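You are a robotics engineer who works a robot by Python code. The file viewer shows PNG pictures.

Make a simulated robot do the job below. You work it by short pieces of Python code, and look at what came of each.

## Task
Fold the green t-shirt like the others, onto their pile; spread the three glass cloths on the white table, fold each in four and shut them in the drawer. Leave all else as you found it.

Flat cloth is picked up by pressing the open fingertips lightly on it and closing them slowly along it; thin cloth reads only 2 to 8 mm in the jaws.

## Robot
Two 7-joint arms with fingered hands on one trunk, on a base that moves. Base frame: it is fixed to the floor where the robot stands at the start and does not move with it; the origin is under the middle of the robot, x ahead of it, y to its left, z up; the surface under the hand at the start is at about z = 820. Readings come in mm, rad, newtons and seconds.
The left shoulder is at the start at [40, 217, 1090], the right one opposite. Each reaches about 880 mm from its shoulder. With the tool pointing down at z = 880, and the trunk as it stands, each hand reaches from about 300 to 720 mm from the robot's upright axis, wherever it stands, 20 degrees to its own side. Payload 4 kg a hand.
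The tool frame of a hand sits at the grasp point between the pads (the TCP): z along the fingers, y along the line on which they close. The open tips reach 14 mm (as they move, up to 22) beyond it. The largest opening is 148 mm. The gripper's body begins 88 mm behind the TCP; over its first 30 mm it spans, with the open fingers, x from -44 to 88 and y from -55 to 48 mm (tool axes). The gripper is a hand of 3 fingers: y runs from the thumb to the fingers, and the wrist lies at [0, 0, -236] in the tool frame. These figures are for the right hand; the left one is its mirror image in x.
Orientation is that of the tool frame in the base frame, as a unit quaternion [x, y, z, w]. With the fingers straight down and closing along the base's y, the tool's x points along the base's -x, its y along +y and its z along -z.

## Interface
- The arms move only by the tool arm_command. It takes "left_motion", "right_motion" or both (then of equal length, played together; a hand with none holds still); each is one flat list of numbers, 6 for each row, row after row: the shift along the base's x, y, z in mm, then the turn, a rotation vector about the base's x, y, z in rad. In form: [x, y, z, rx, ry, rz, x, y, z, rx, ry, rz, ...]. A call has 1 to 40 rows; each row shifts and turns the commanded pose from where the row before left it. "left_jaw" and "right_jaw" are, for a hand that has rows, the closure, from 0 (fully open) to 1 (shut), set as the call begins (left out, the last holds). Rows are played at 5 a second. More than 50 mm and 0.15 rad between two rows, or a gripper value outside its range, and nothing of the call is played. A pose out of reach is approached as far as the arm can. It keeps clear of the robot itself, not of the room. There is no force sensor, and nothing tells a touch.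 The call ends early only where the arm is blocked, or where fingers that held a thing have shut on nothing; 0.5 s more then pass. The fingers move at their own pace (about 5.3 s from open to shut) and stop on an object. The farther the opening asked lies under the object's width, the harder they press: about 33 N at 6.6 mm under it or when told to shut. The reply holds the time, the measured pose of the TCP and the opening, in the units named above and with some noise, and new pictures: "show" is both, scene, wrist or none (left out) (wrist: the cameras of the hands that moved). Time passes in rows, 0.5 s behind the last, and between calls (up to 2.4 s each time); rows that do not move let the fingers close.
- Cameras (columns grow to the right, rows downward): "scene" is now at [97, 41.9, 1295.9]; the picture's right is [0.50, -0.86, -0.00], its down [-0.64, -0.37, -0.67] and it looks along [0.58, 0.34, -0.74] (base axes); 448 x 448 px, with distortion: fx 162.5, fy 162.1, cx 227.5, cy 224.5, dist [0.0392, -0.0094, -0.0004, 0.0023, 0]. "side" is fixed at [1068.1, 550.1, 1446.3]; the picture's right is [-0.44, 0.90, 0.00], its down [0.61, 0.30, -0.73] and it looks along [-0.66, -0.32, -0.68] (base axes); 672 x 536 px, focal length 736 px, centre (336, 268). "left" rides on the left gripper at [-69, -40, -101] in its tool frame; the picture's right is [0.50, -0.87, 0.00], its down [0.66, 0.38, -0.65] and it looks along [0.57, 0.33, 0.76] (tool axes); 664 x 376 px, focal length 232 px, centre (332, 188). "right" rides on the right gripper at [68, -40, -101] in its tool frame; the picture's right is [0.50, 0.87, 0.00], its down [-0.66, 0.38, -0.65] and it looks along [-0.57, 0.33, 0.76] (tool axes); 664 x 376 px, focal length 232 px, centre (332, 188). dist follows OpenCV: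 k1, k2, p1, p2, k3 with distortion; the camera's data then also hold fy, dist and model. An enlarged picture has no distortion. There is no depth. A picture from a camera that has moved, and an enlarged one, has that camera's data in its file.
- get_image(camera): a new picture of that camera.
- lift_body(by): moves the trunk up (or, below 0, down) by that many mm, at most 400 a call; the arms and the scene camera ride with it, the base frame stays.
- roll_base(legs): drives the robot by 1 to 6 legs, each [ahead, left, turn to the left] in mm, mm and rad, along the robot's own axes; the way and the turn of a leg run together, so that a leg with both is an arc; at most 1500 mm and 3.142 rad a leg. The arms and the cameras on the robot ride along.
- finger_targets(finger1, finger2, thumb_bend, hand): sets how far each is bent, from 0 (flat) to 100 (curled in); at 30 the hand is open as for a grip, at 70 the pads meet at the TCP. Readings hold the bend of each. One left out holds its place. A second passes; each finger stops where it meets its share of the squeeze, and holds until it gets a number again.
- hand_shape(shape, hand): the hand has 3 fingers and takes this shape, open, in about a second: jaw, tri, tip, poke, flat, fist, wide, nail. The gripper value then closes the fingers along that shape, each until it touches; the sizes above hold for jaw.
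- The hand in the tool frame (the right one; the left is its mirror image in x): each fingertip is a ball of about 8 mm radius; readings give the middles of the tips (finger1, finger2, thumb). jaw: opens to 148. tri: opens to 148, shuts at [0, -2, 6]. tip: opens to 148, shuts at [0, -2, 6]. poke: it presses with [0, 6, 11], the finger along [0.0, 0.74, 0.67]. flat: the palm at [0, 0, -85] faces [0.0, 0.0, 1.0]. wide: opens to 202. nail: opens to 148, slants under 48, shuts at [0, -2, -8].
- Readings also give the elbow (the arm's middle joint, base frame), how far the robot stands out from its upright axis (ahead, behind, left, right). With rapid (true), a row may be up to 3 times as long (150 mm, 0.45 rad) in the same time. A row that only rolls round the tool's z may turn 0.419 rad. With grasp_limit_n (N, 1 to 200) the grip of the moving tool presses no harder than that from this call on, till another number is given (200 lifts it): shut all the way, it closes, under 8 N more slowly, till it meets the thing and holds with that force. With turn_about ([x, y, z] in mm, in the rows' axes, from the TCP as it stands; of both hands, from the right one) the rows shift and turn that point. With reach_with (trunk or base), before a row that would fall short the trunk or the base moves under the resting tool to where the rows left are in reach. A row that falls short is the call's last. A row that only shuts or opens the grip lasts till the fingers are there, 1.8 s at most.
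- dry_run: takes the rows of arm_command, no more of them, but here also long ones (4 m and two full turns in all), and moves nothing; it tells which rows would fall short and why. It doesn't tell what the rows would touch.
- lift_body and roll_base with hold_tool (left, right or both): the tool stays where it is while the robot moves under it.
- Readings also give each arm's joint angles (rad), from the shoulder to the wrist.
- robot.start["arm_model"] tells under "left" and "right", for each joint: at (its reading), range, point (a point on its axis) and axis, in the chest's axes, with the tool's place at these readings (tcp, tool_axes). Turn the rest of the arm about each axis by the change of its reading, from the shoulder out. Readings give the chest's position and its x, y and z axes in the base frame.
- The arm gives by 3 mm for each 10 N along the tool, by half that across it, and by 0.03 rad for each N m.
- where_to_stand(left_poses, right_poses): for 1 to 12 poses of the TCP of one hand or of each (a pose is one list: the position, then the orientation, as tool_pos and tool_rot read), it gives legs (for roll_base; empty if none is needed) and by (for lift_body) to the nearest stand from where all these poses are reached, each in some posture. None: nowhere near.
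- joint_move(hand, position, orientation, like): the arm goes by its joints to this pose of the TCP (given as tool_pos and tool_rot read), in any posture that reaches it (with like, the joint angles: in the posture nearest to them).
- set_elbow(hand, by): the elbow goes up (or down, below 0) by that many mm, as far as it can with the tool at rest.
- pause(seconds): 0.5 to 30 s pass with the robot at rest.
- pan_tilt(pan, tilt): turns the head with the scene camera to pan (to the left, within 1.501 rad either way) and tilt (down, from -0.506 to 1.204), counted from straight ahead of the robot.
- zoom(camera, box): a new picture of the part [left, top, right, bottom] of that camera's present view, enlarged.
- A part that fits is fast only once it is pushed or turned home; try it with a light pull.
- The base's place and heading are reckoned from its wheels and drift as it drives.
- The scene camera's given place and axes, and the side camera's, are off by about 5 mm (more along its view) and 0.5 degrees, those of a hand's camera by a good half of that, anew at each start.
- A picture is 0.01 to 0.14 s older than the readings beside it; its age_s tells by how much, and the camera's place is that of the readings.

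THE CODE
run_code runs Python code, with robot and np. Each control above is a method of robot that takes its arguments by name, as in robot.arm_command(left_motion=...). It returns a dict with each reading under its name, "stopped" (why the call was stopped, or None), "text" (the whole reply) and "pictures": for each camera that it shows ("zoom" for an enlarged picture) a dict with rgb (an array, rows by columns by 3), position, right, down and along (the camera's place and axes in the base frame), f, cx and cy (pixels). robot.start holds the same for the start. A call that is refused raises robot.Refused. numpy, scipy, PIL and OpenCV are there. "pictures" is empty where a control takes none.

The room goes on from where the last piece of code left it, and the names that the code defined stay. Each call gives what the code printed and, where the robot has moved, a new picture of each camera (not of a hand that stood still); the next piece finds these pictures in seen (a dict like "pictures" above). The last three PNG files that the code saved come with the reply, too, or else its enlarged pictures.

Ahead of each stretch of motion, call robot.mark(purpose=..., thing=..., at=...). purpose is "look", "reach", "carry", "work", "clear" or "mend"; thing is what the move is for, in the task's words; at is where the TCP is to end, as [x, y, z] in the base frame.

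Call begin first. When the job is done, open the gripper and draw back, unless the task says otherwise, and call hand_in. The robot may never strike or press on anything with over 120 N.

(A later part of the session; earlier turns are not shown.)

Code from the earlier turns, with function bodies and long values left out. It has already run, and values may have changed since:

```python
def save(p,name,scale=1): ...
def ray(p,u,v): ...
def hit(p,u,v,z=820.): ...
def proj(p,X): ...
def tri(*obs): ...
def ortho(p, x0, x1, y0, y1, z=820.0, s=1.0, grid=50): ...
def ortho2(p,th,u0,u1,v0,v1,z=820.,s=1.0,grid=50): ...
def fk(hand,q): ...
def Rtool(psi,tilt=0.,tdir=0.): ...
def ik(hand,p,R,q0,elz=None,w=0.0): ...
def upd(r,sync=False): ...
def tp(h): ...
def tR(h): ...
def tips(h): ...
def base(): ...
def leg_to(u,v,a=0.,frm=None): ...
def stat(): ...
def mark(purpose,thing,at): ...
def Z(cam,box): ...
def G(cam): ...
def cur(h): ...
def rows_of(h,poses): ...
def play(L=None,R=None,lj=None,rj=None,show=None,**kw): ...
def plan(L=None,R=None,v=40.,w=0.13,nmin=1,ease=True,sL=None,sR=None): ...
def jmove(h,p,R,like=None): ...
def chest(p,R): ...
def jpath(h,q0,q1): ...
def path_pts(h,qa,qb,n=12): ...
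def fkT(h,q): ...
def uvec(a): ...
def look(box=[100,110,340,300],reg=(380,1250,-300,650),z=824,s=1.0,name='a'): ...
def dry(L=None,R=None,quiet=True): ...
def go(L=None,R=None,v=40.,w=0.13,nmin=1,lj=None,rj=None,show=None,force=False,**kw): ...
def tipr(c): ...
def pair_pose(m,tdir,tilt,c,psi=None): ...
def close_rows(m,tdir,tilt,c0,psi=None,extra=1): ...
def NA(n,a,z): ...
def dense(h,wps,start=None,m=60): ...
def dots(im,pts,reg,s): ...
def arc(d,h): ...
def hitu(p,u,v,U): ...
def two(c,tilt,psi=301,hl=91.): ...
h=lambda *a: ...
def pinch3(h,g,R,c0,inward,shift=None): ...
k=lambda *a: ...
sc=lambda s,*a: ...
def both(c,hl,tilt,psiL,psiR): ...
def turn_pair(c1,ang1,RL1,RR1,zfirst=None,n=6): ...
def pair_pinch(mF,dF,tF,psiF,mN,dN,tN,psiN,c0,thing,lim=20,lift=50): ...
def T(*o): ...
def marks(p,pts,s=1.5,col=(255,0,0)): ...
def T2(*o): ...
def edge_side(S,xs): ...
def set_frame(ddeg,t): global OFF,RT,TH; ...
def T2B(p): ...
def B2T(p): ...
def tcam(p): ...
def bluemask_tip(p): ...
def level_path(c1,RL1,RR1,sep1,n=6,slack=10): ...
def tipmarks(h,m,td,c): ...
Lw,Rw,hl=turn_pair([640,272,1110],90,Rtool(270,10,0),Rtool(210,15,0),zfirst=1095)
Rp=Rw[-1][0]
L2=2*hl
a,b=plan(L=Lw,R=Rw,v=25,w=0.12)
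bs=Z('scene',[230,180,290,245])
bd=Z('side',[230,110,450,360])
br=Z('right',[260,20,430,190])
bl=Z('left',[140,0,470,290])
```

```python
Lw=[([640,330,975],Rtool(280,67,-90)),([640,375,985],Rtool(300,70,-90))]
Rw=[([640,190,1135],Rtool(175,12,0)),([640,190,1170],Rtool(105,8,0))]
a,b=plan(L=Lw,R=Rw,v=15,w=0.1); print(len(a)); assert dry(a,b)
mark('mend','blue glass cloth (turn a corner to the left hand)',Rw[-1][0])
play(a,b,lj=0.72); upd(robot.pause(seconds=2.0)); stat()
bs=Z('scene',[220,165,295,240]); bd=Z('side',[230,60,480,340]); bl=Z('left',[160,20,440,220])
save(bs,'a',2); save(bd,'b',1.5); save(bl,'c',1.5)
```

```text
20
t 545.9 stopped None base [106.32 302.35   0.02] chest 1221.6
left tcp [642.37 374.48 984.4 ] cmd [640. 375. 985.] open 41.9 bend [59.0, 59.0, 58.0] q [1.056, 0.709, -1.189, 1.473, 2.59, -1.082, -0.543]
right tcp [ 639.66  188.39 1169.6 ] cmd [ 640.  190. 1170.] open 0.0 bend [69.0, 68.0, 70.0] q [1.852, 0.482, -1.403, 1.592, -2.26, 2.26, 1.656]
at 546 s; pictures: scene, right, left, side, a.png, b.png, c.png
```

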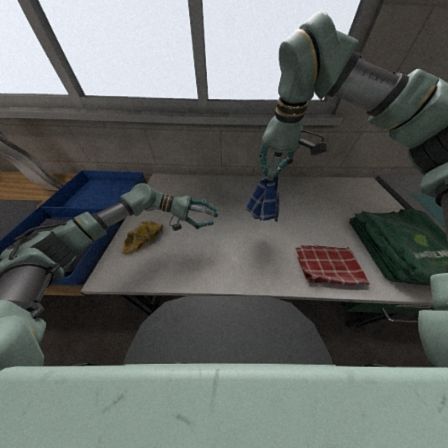

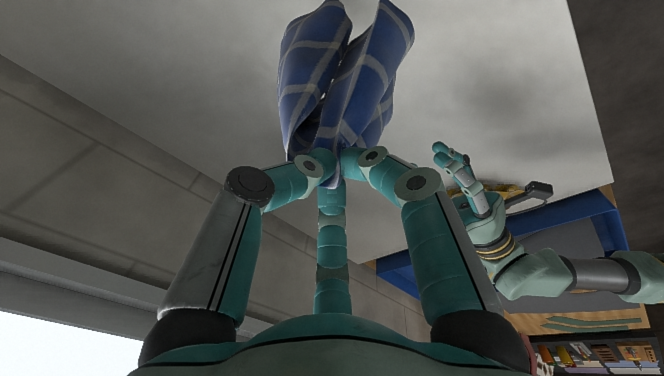

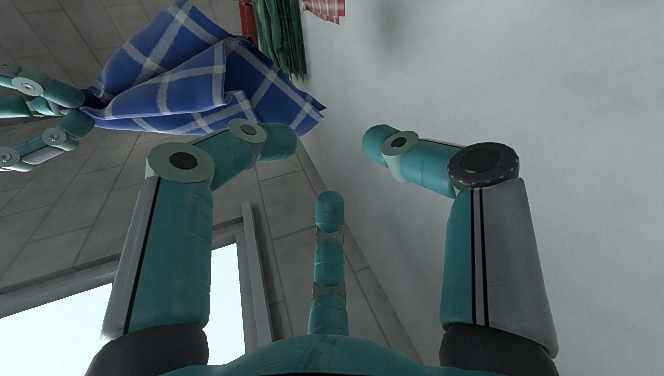

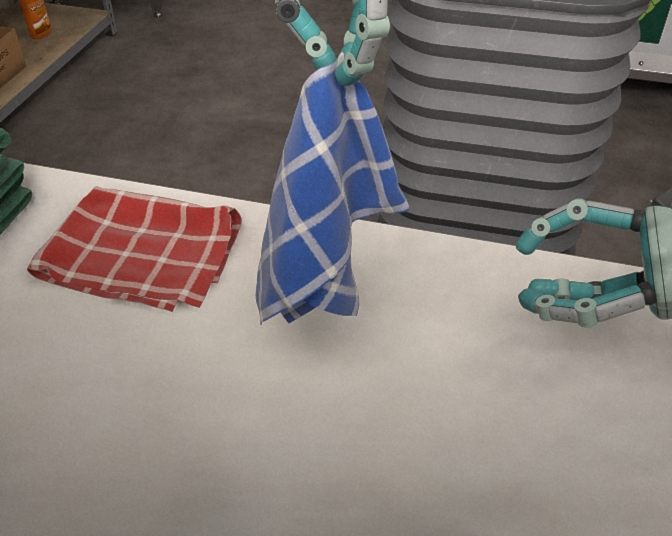

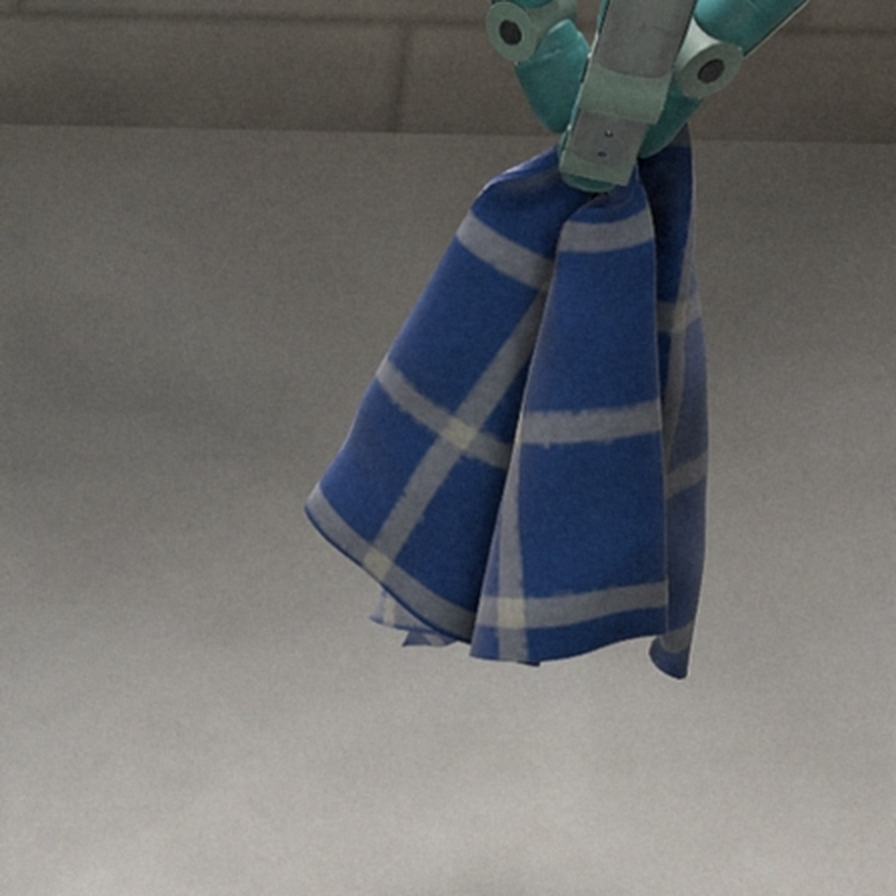

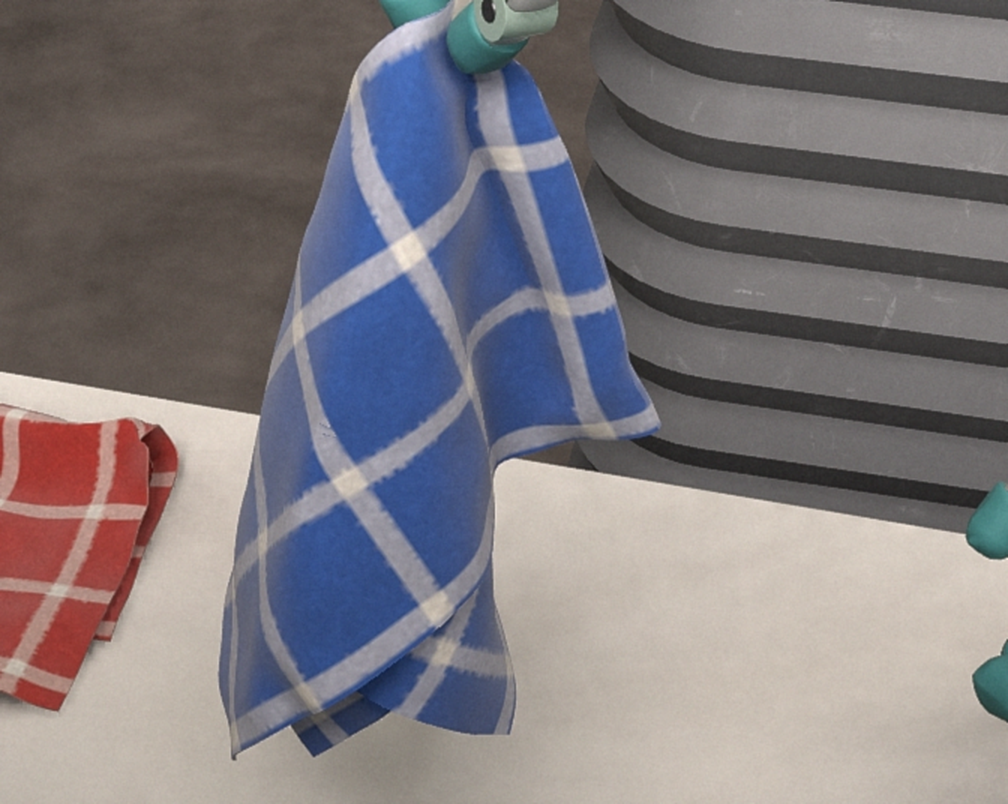

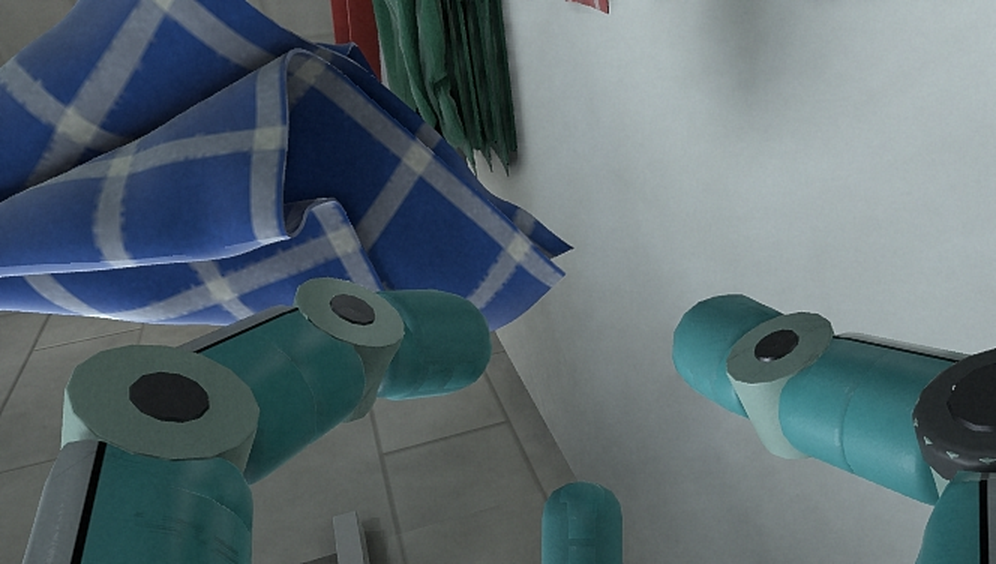

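```python
bs=Z('scene',[235,175,290,230]); bd=Z('side',[320,120,460,240]); bl=Z('left',[160,50,290,140])
save(bs,'a',2); save(bd,'b',1.5); save(bl,'c',1.5)
```

```text
at 546 s; pictures: a.png, b.png, c.png
```

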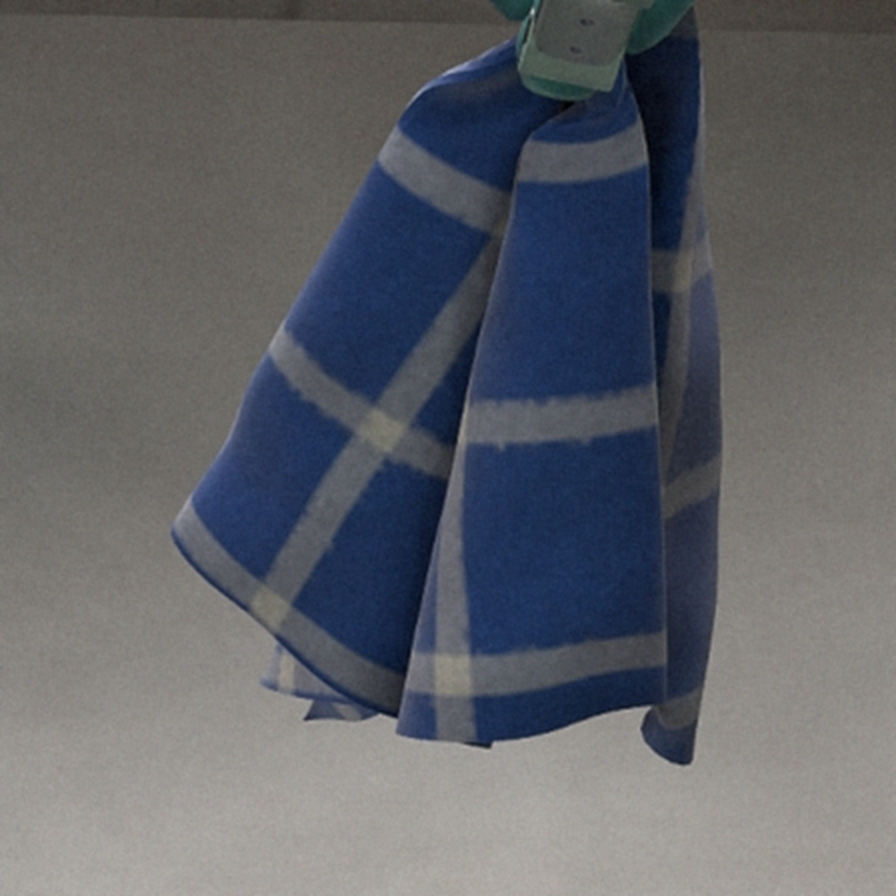

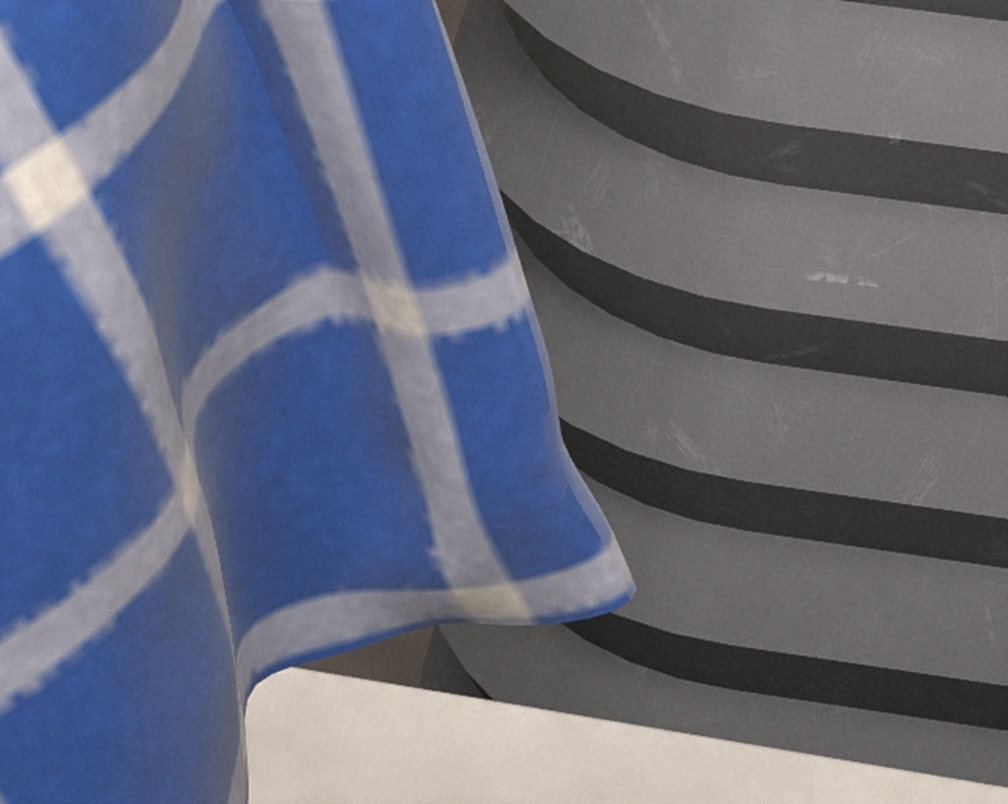

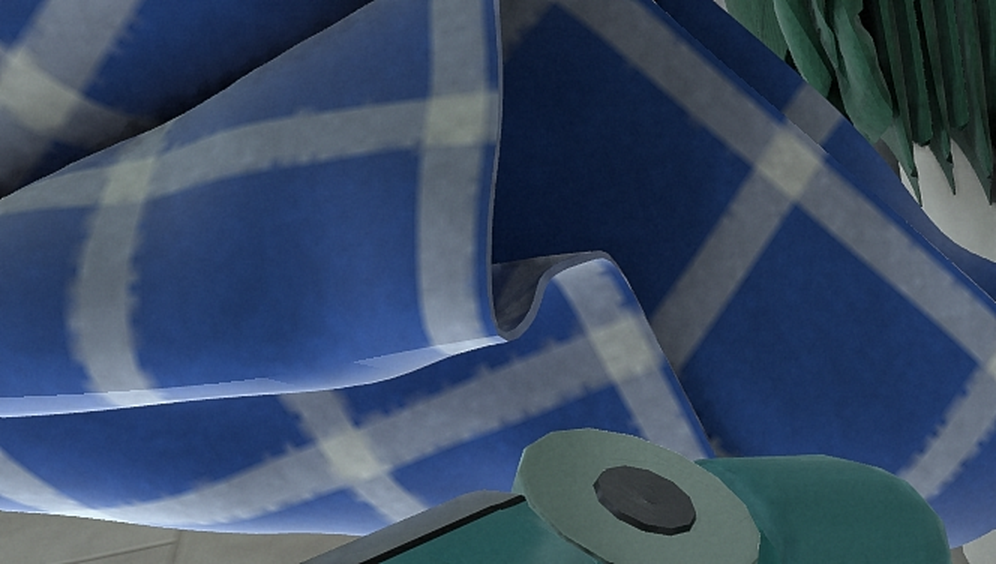

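```python
print('nose',T2((bs,2,172,537),(bd,1.5,634,594),(bl,1.5,505,338)))
print('near x',T2((bs,2,270,607),(bl,1.5,458,118)))
print('near x2',T2((bs,2,380,433),(bl,1.5,127,180)))
print('nose2',T2((bs,2,277,340),(bd,1.5,522,285),(bl,1.5,125,398)))
N,_=T2((bs,2,172,537),(bd,1.5,634,594),(bl,1.5,505,338))
for z in (1020,1030,1040): print(hit(bd,488/1.5,603/1.5,z))
```

```text
nose (array([ 634. ,  255.7, 1034. ]), [2.2, 1.6, 1.2])
near x (array([ 613.1,  233.9, 1032.4]), [0.1, 0.1])
near x2 (array([ 617.9,  216.8, 1077.6]), [0.5, 0.5])
nose2 (array([ 638.6,  238.6, 1084.5]), [2.4, 1.7, 1.3])
[ 623.54  235.81 1020.  ]
[ 636.03  237.94 1030.  ]
[ 648.52  240.07 1040.  ]
at 546 s; pictures: none, as the robot has not moved
```

```python
RC=Rtool(285,70,-105); zt=RC[:,2]
pin=np.array([629,231,1053.]); gC=pin-6*zt
mark('mend','blue glass cloth (take the fold by its end)',gC)
go(L=[(gC-zt*85,Rtool(290,70,-100)),(gC-zt*45,RC)],v=25); 
bl=G('left'); save(marks(bl,[pin,N]),'a'); bs=Z('scene',[215,165,290,240]); save(marks(bs,[pin,N],2),'b'); stat()
```

```text
t 548.0 stopped None base [106.32 302.35   0.02] chest 1221.2
left tcp [ 643.6   276.37 1070.9 ] cmd [ 641.4   277.29 1070.44] open 41.9 bend [59.0, 59.0, 58.0] q [1.201, 0.405, -1.059, 1.281, 2.62, -1.452, -0.288]
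right tcp [ 639.45  187.2  1169.9 ] cmd [ 640.  190. 1170.] open 0.0 bend [69.0, 68.0, 70.0] q [1.854, 0.483, -1.403, 1.595, -2.26, 2.262, 1.656]
at 548 s; pictures: scene, left, side, a.png, b.png
```

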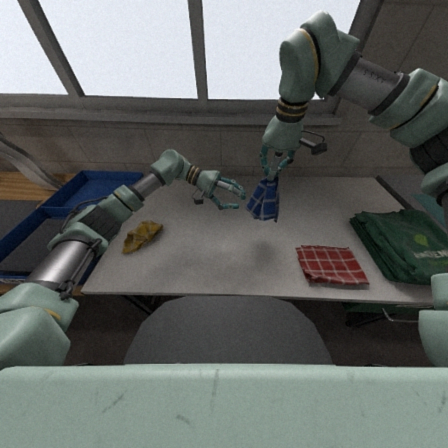

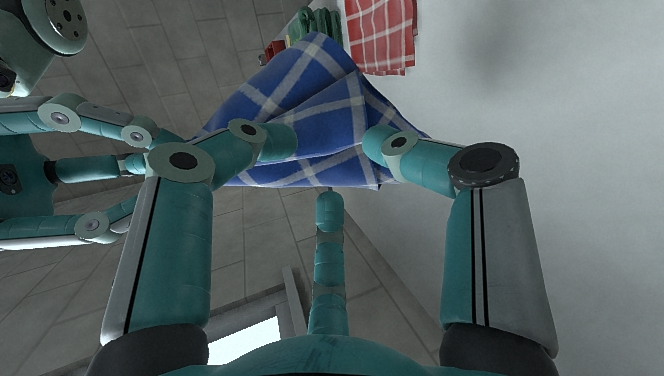

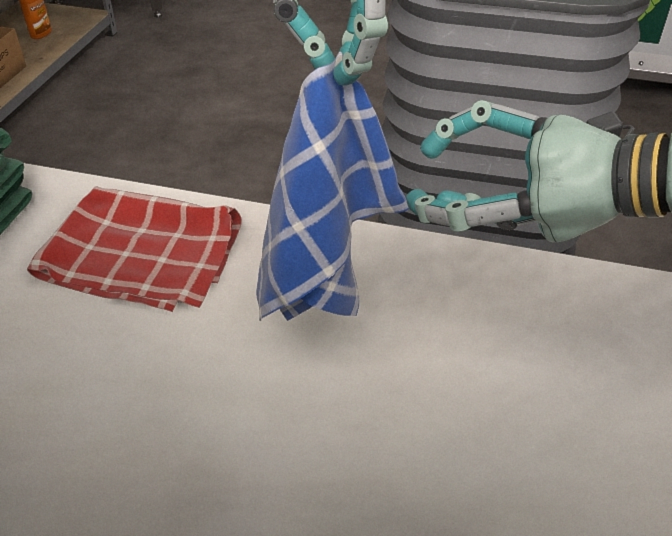

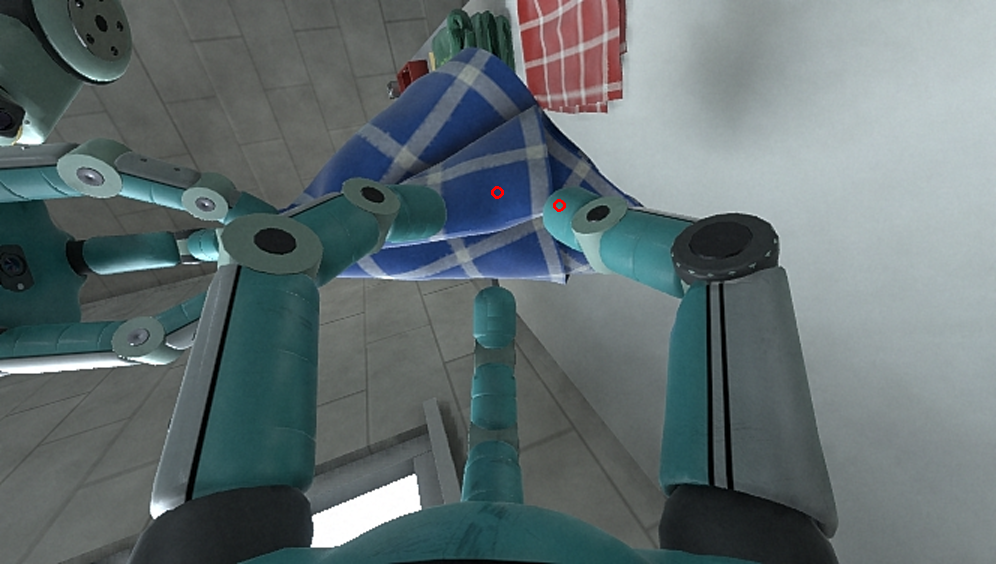

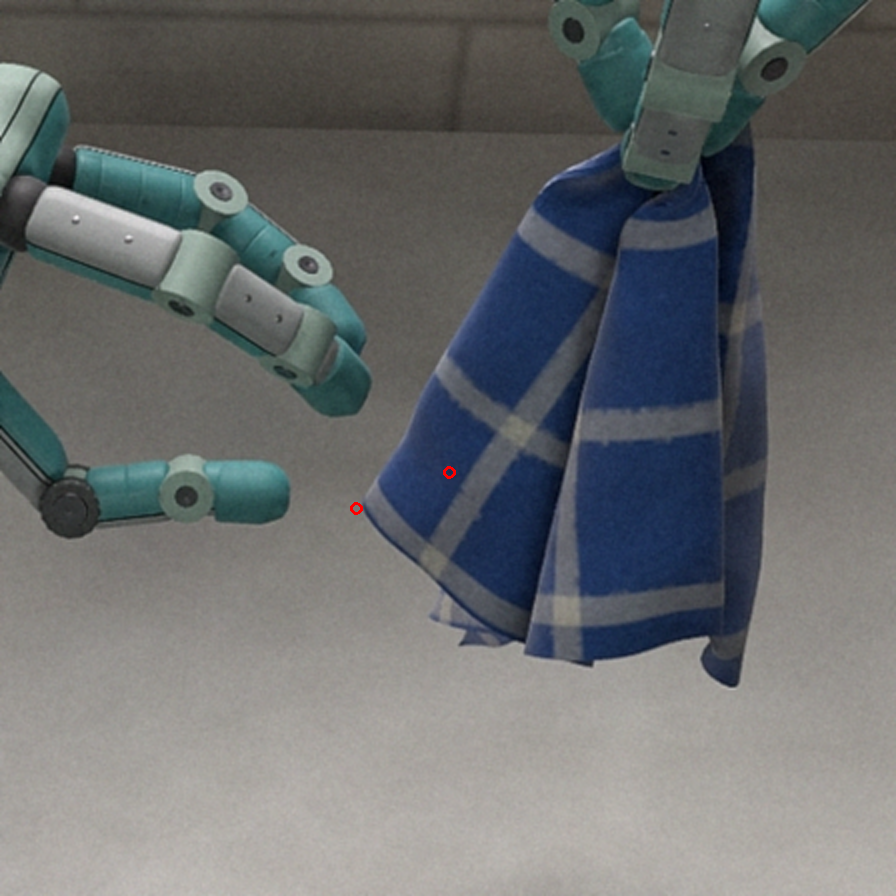

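```python
pin=np.array([622,230,1053.]); gC=pin-6*zt
go(L=[gC],v=16); save(G('left'),'a',1.5)
mark('mend','blue glass cloth (pinch the end of the fold)',gC)
play([(gC,RC)]*8,None,lj=1,grasp_limit_n=20); stat()
save(G('left'),'b',1.5); save(Z('side',[280,80,520,280]),'c',1.3)
```

```text
t 555.3 stopped None base [106.32 302.35   0.02] chest 1221.2
left tcp [ 625.69  233.78 1054.8 ] cmd [ 623.46  235.45 1055.05] open 0.0 bend [69.0, 68.0, 70.0] q [1.161, 0.353, -1.077, 1.349, 2.508, -1.337, -0.271]
right tcp [ 639.7   186.86 1169.6 ] cmd [ 640.  190. 1170.] open 0.0 bend [69.0, 68.0, 70.0] q [1.852, 0.483, -1.403, 1.593, -2.26, 2.262, 1.655]
at 555 s; pictures: scene, left, side, a.png, b.png, c.png
```

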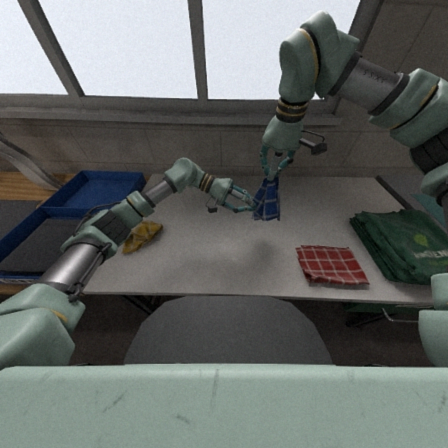

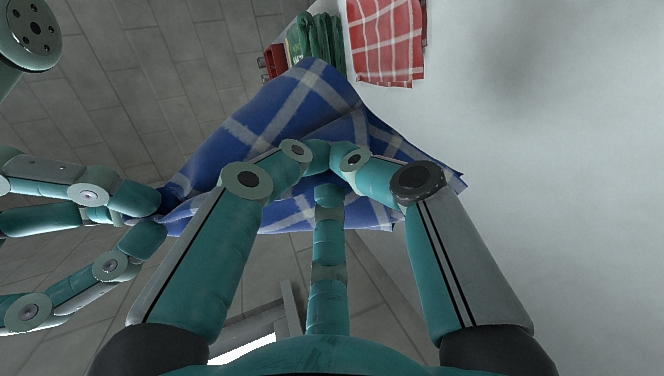

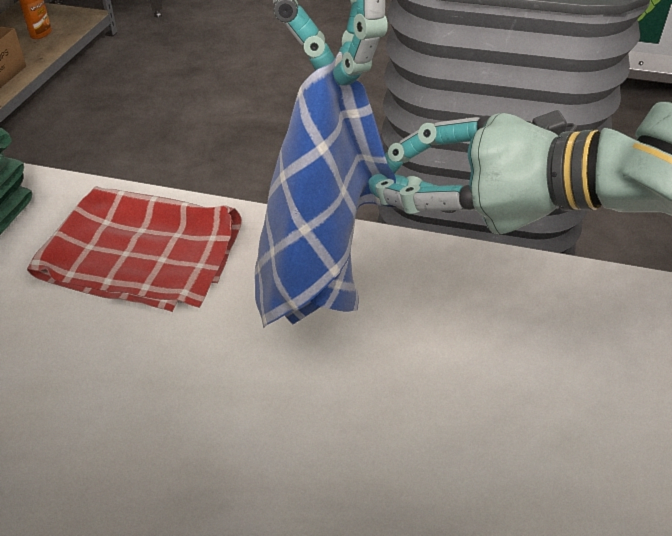

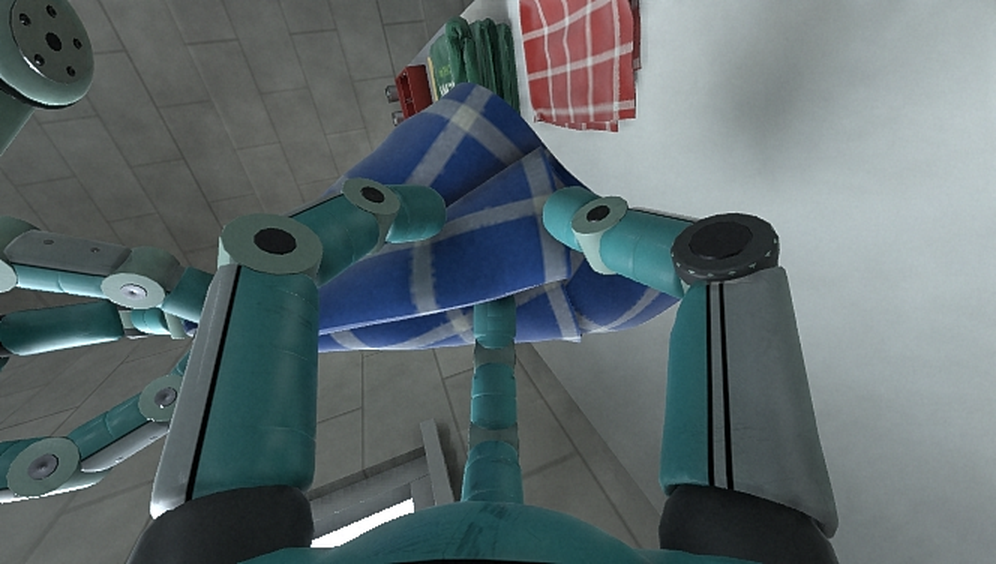

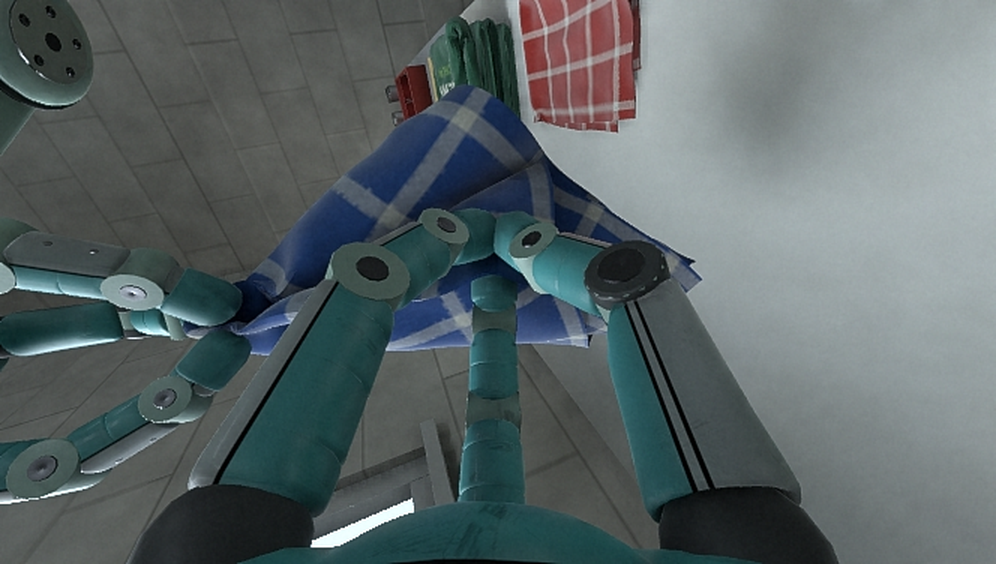

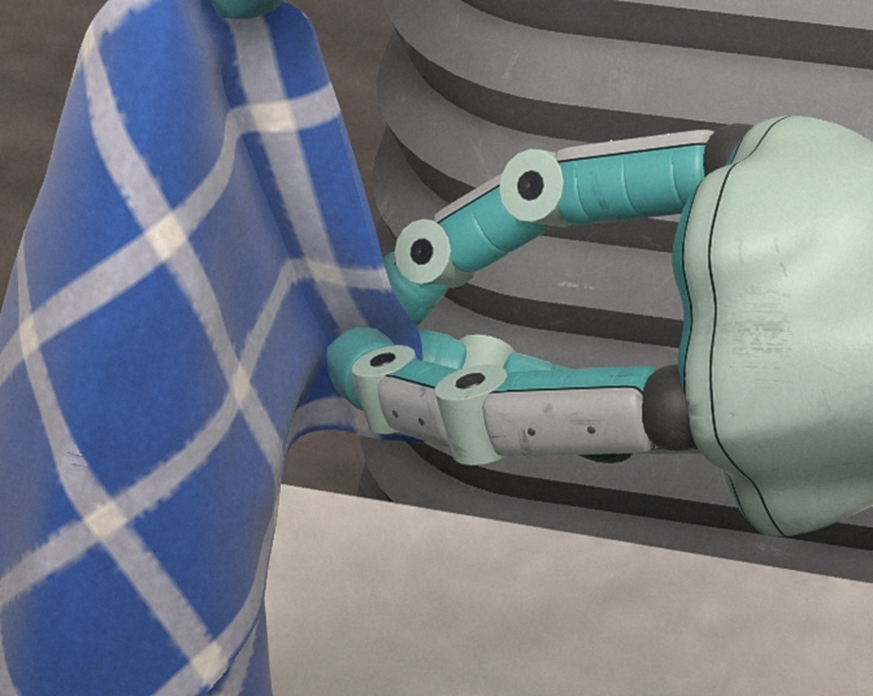

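```python
pL,RL=cur('left'); pR,RR=cur('right')
Lw=[([630,285,1125],Rtool(292,62,-98)),([635,335,1200],Rtool(298,52,-92)),([640,360,1260],Rtool(300,42,-90))]
Rw=[([640,195,1190],Rtool(108,12,50)),([640,222,1190],Rtool(112,22,75)),([640,270,1190],Rtool(115,35,85))]
print([np.linalg.norm(np.array(l[0])+6*l[1][:,2]-r[0]-6*r[1][:,2]).round() for l,r in zip(Lw,Rw)])
a,b=plan(L=Lw,R=Rw,v=24,w=0.1); assert dry(a,b)
mark('mend','blue glass cloth (hang from the end of the fold)',Lw[-1][0])
play(a,b); stat()
save(Z('scene',[150,90,310,250]),'a',2); save(G('left'),'b',1.4); save(G('side'),'c',1.3)
```

```text
[np.float64(105.0), np.float64(107.0), np.float64(109.0)]
t 558.3 stopped None base [106.32 302.35   0.02] chest 1220.9
left tcp [ 642.48  358.43 1259.3 ] cmd [ 640.  360. 1260.] open 0.0 bend [70.0, 68.0, 70.0] q [1.843, 0.527, -1.299, 1.375, 2.658, -1.705, 0.382]
right tcp [ 639.62  267.31 1189.8 ] cmd [ 640.  270. 1190.] open 0.0 bend [68.0, 68.0, 70.0] q [1.546, 0.501, -0.965, 1.571, -1.998, 1.932, 1.662]
at 559 s; pictures: scene, right, left, side, a.png, b.png, c.png
```

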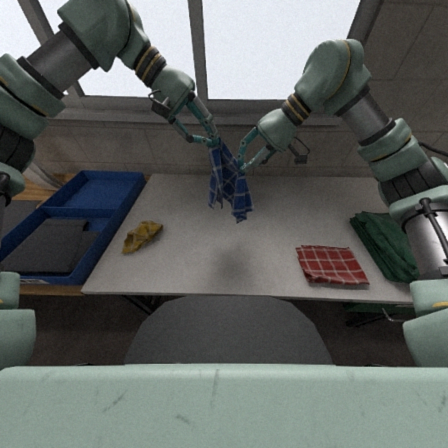

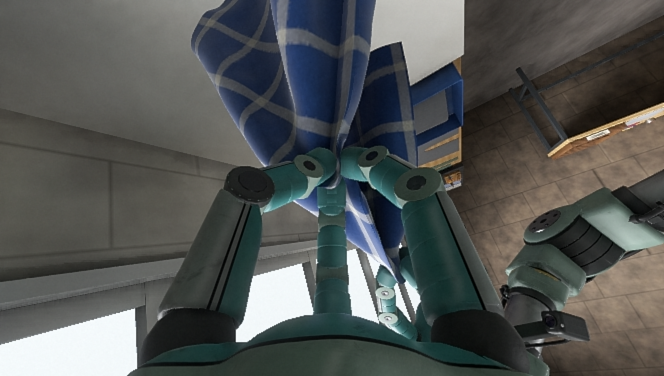

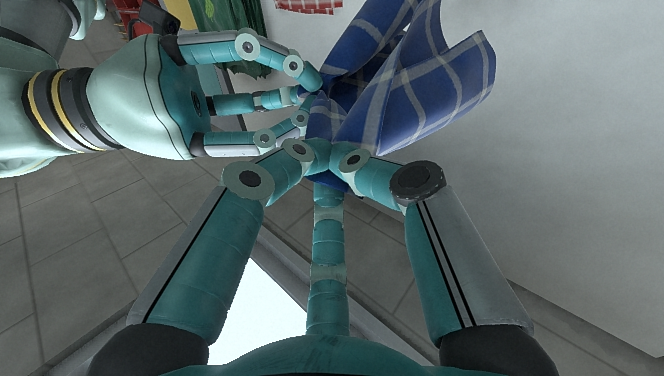

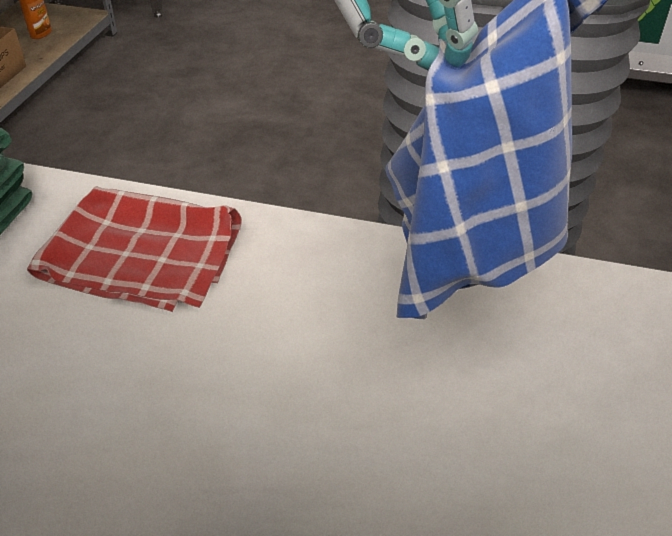

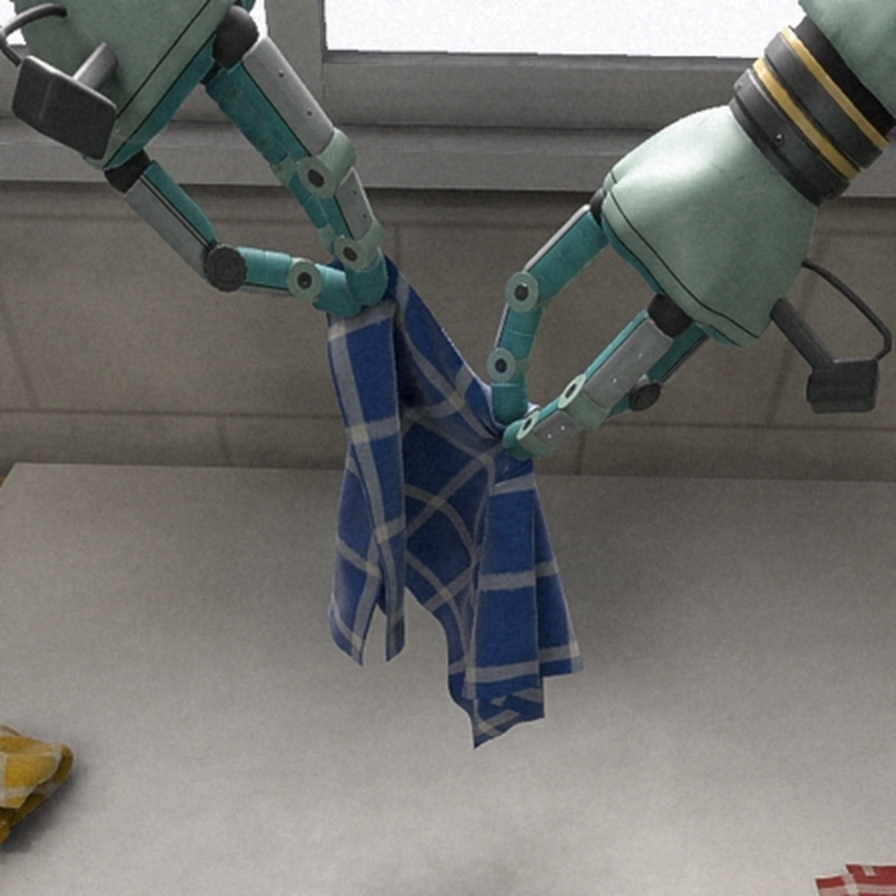

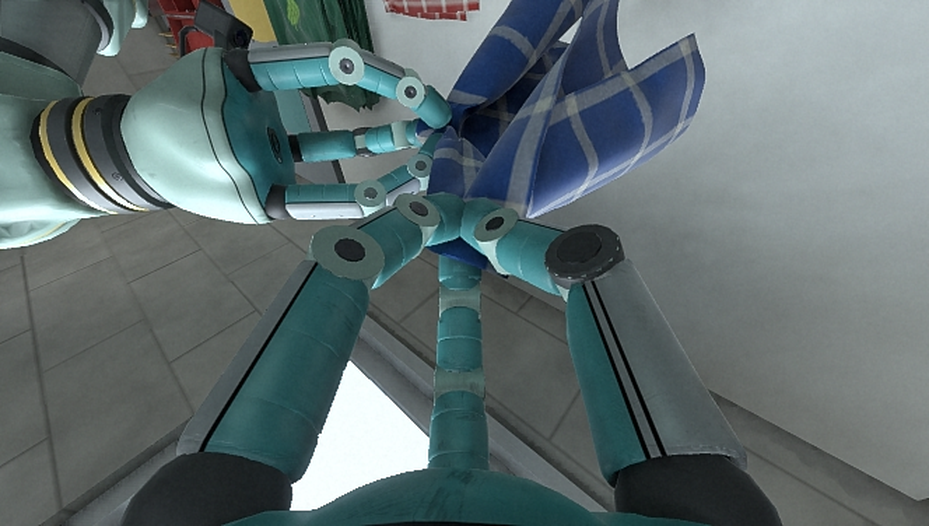

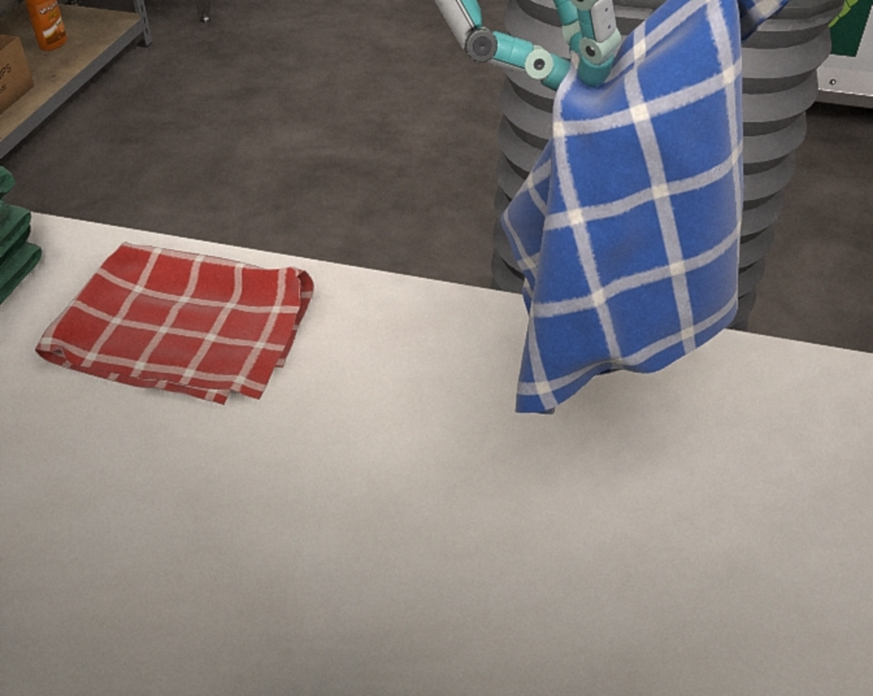

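```python
pR,RR=cur('right')
mark('mend','blue glass cloth (let go of the middle)',[575,170,1040])
play(None,[(pR,RR)]*6,rj=0.72)
go(R=[(pR+[0,-55,20],Rtool(130,42,85)),([610,160,1130],Rtool(185,55,85)),([575,170,1040],Rtool(240,65,85))],v=28,w=0.145)
upd(robot.pause(seconds=1.0)); stat()
bs=Z('scene',[150,110,290,250]); bd=G('side'); br=G('right'); bl=G('left')
save(bs,'a',2); save(bd,'b',1.3); save(np.vstack([bl['rgb'],br['rgb']]),'c',1.3)
```

```text
t 566.8 stopped None base [106.32 302.35   0.02] chest 1221.2
left tcp [ 642.23  357.56 1260.1 ] cmd [ 640.  360. 1260.] open 0.0 bend [70.0, 68.0, 70.0] q [1.843, 0.527, -1.297, 1.374, 2.658, -1.705, 0.38]
right tcp [ 574.16  167.19 1039.5 ] cmd [ 575.  170. 1040.] open 42.4 bend [59.0, 59.0, 59.0] q [0.705, 0.925, -0.593, 1.892, -1.515, 1.3, -0.799]
at 567 s; pictures: scene, right, side, a.png, b.png, c.png
```

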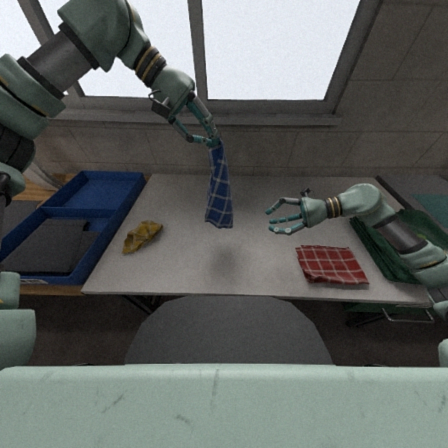

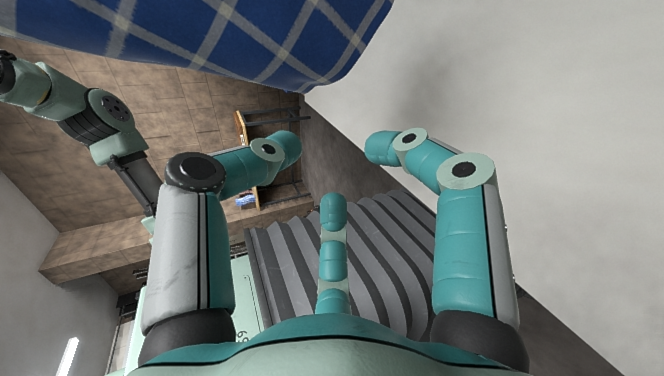

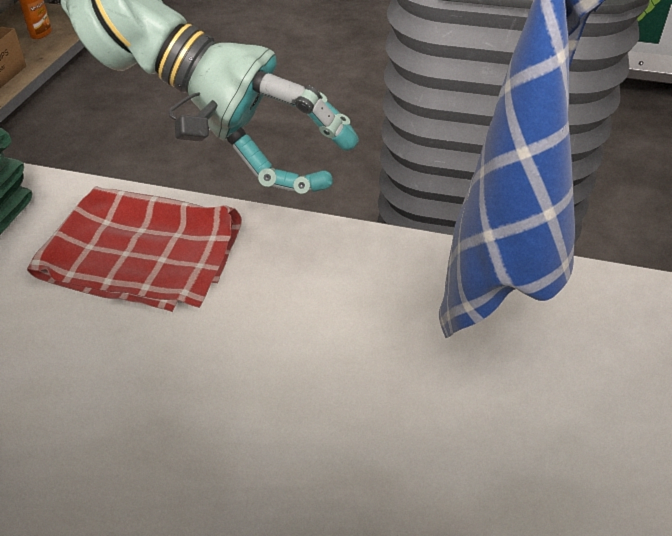

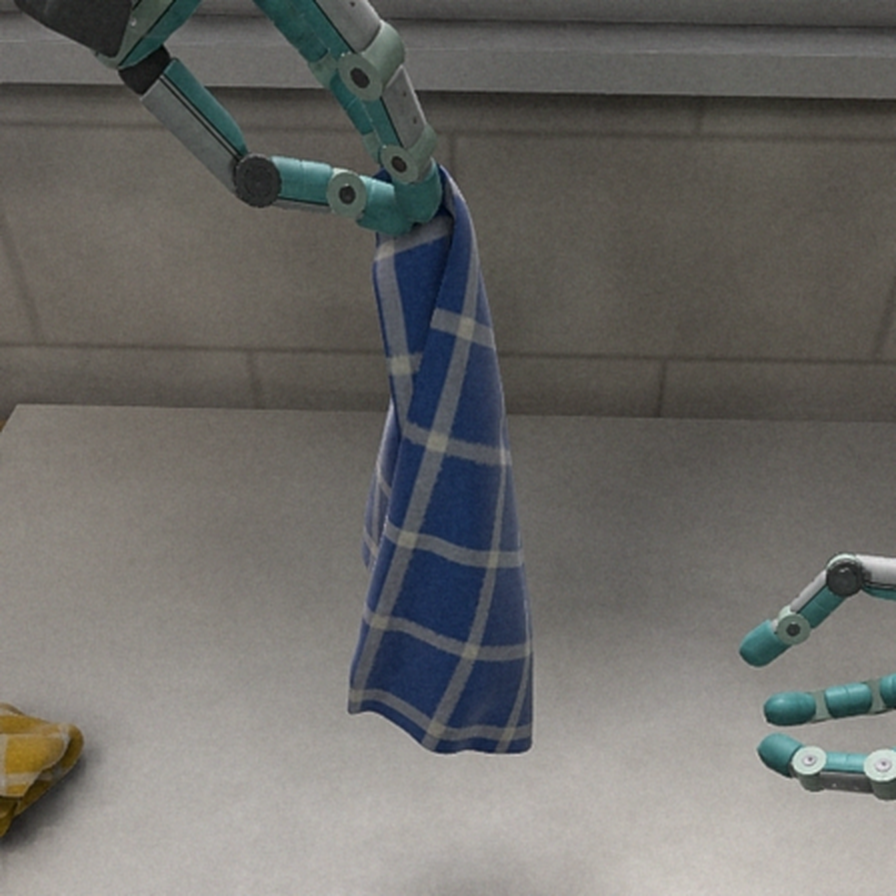

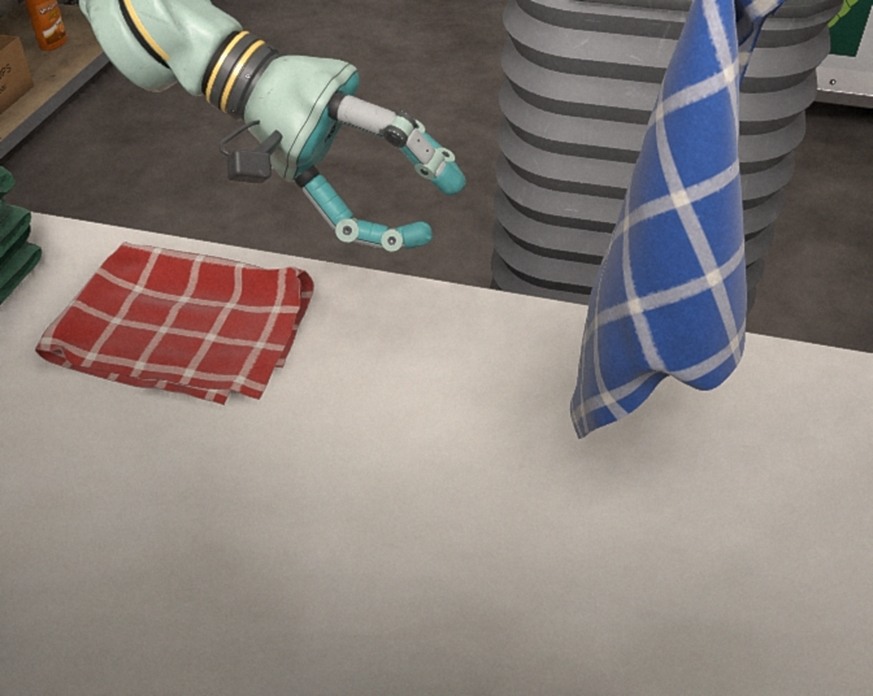

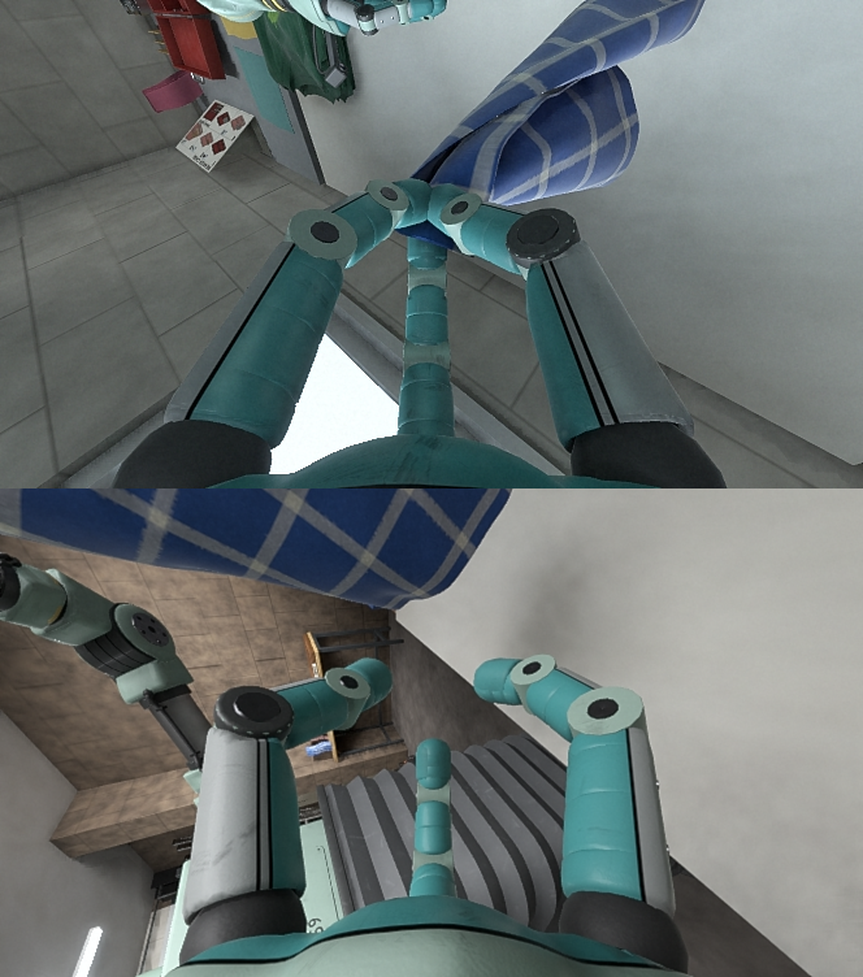

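```python
bs=Z('scene',[190,180,250,240]); br=Z('right',[230,0,420,120]); bl=Z('left',[400,0,580,170])
save(bs,'a',2); save(br,'b',1.5); save(bl,'c',1.5)
```

```text
at 568 s; pictures: a.png, b.png, c.png
```

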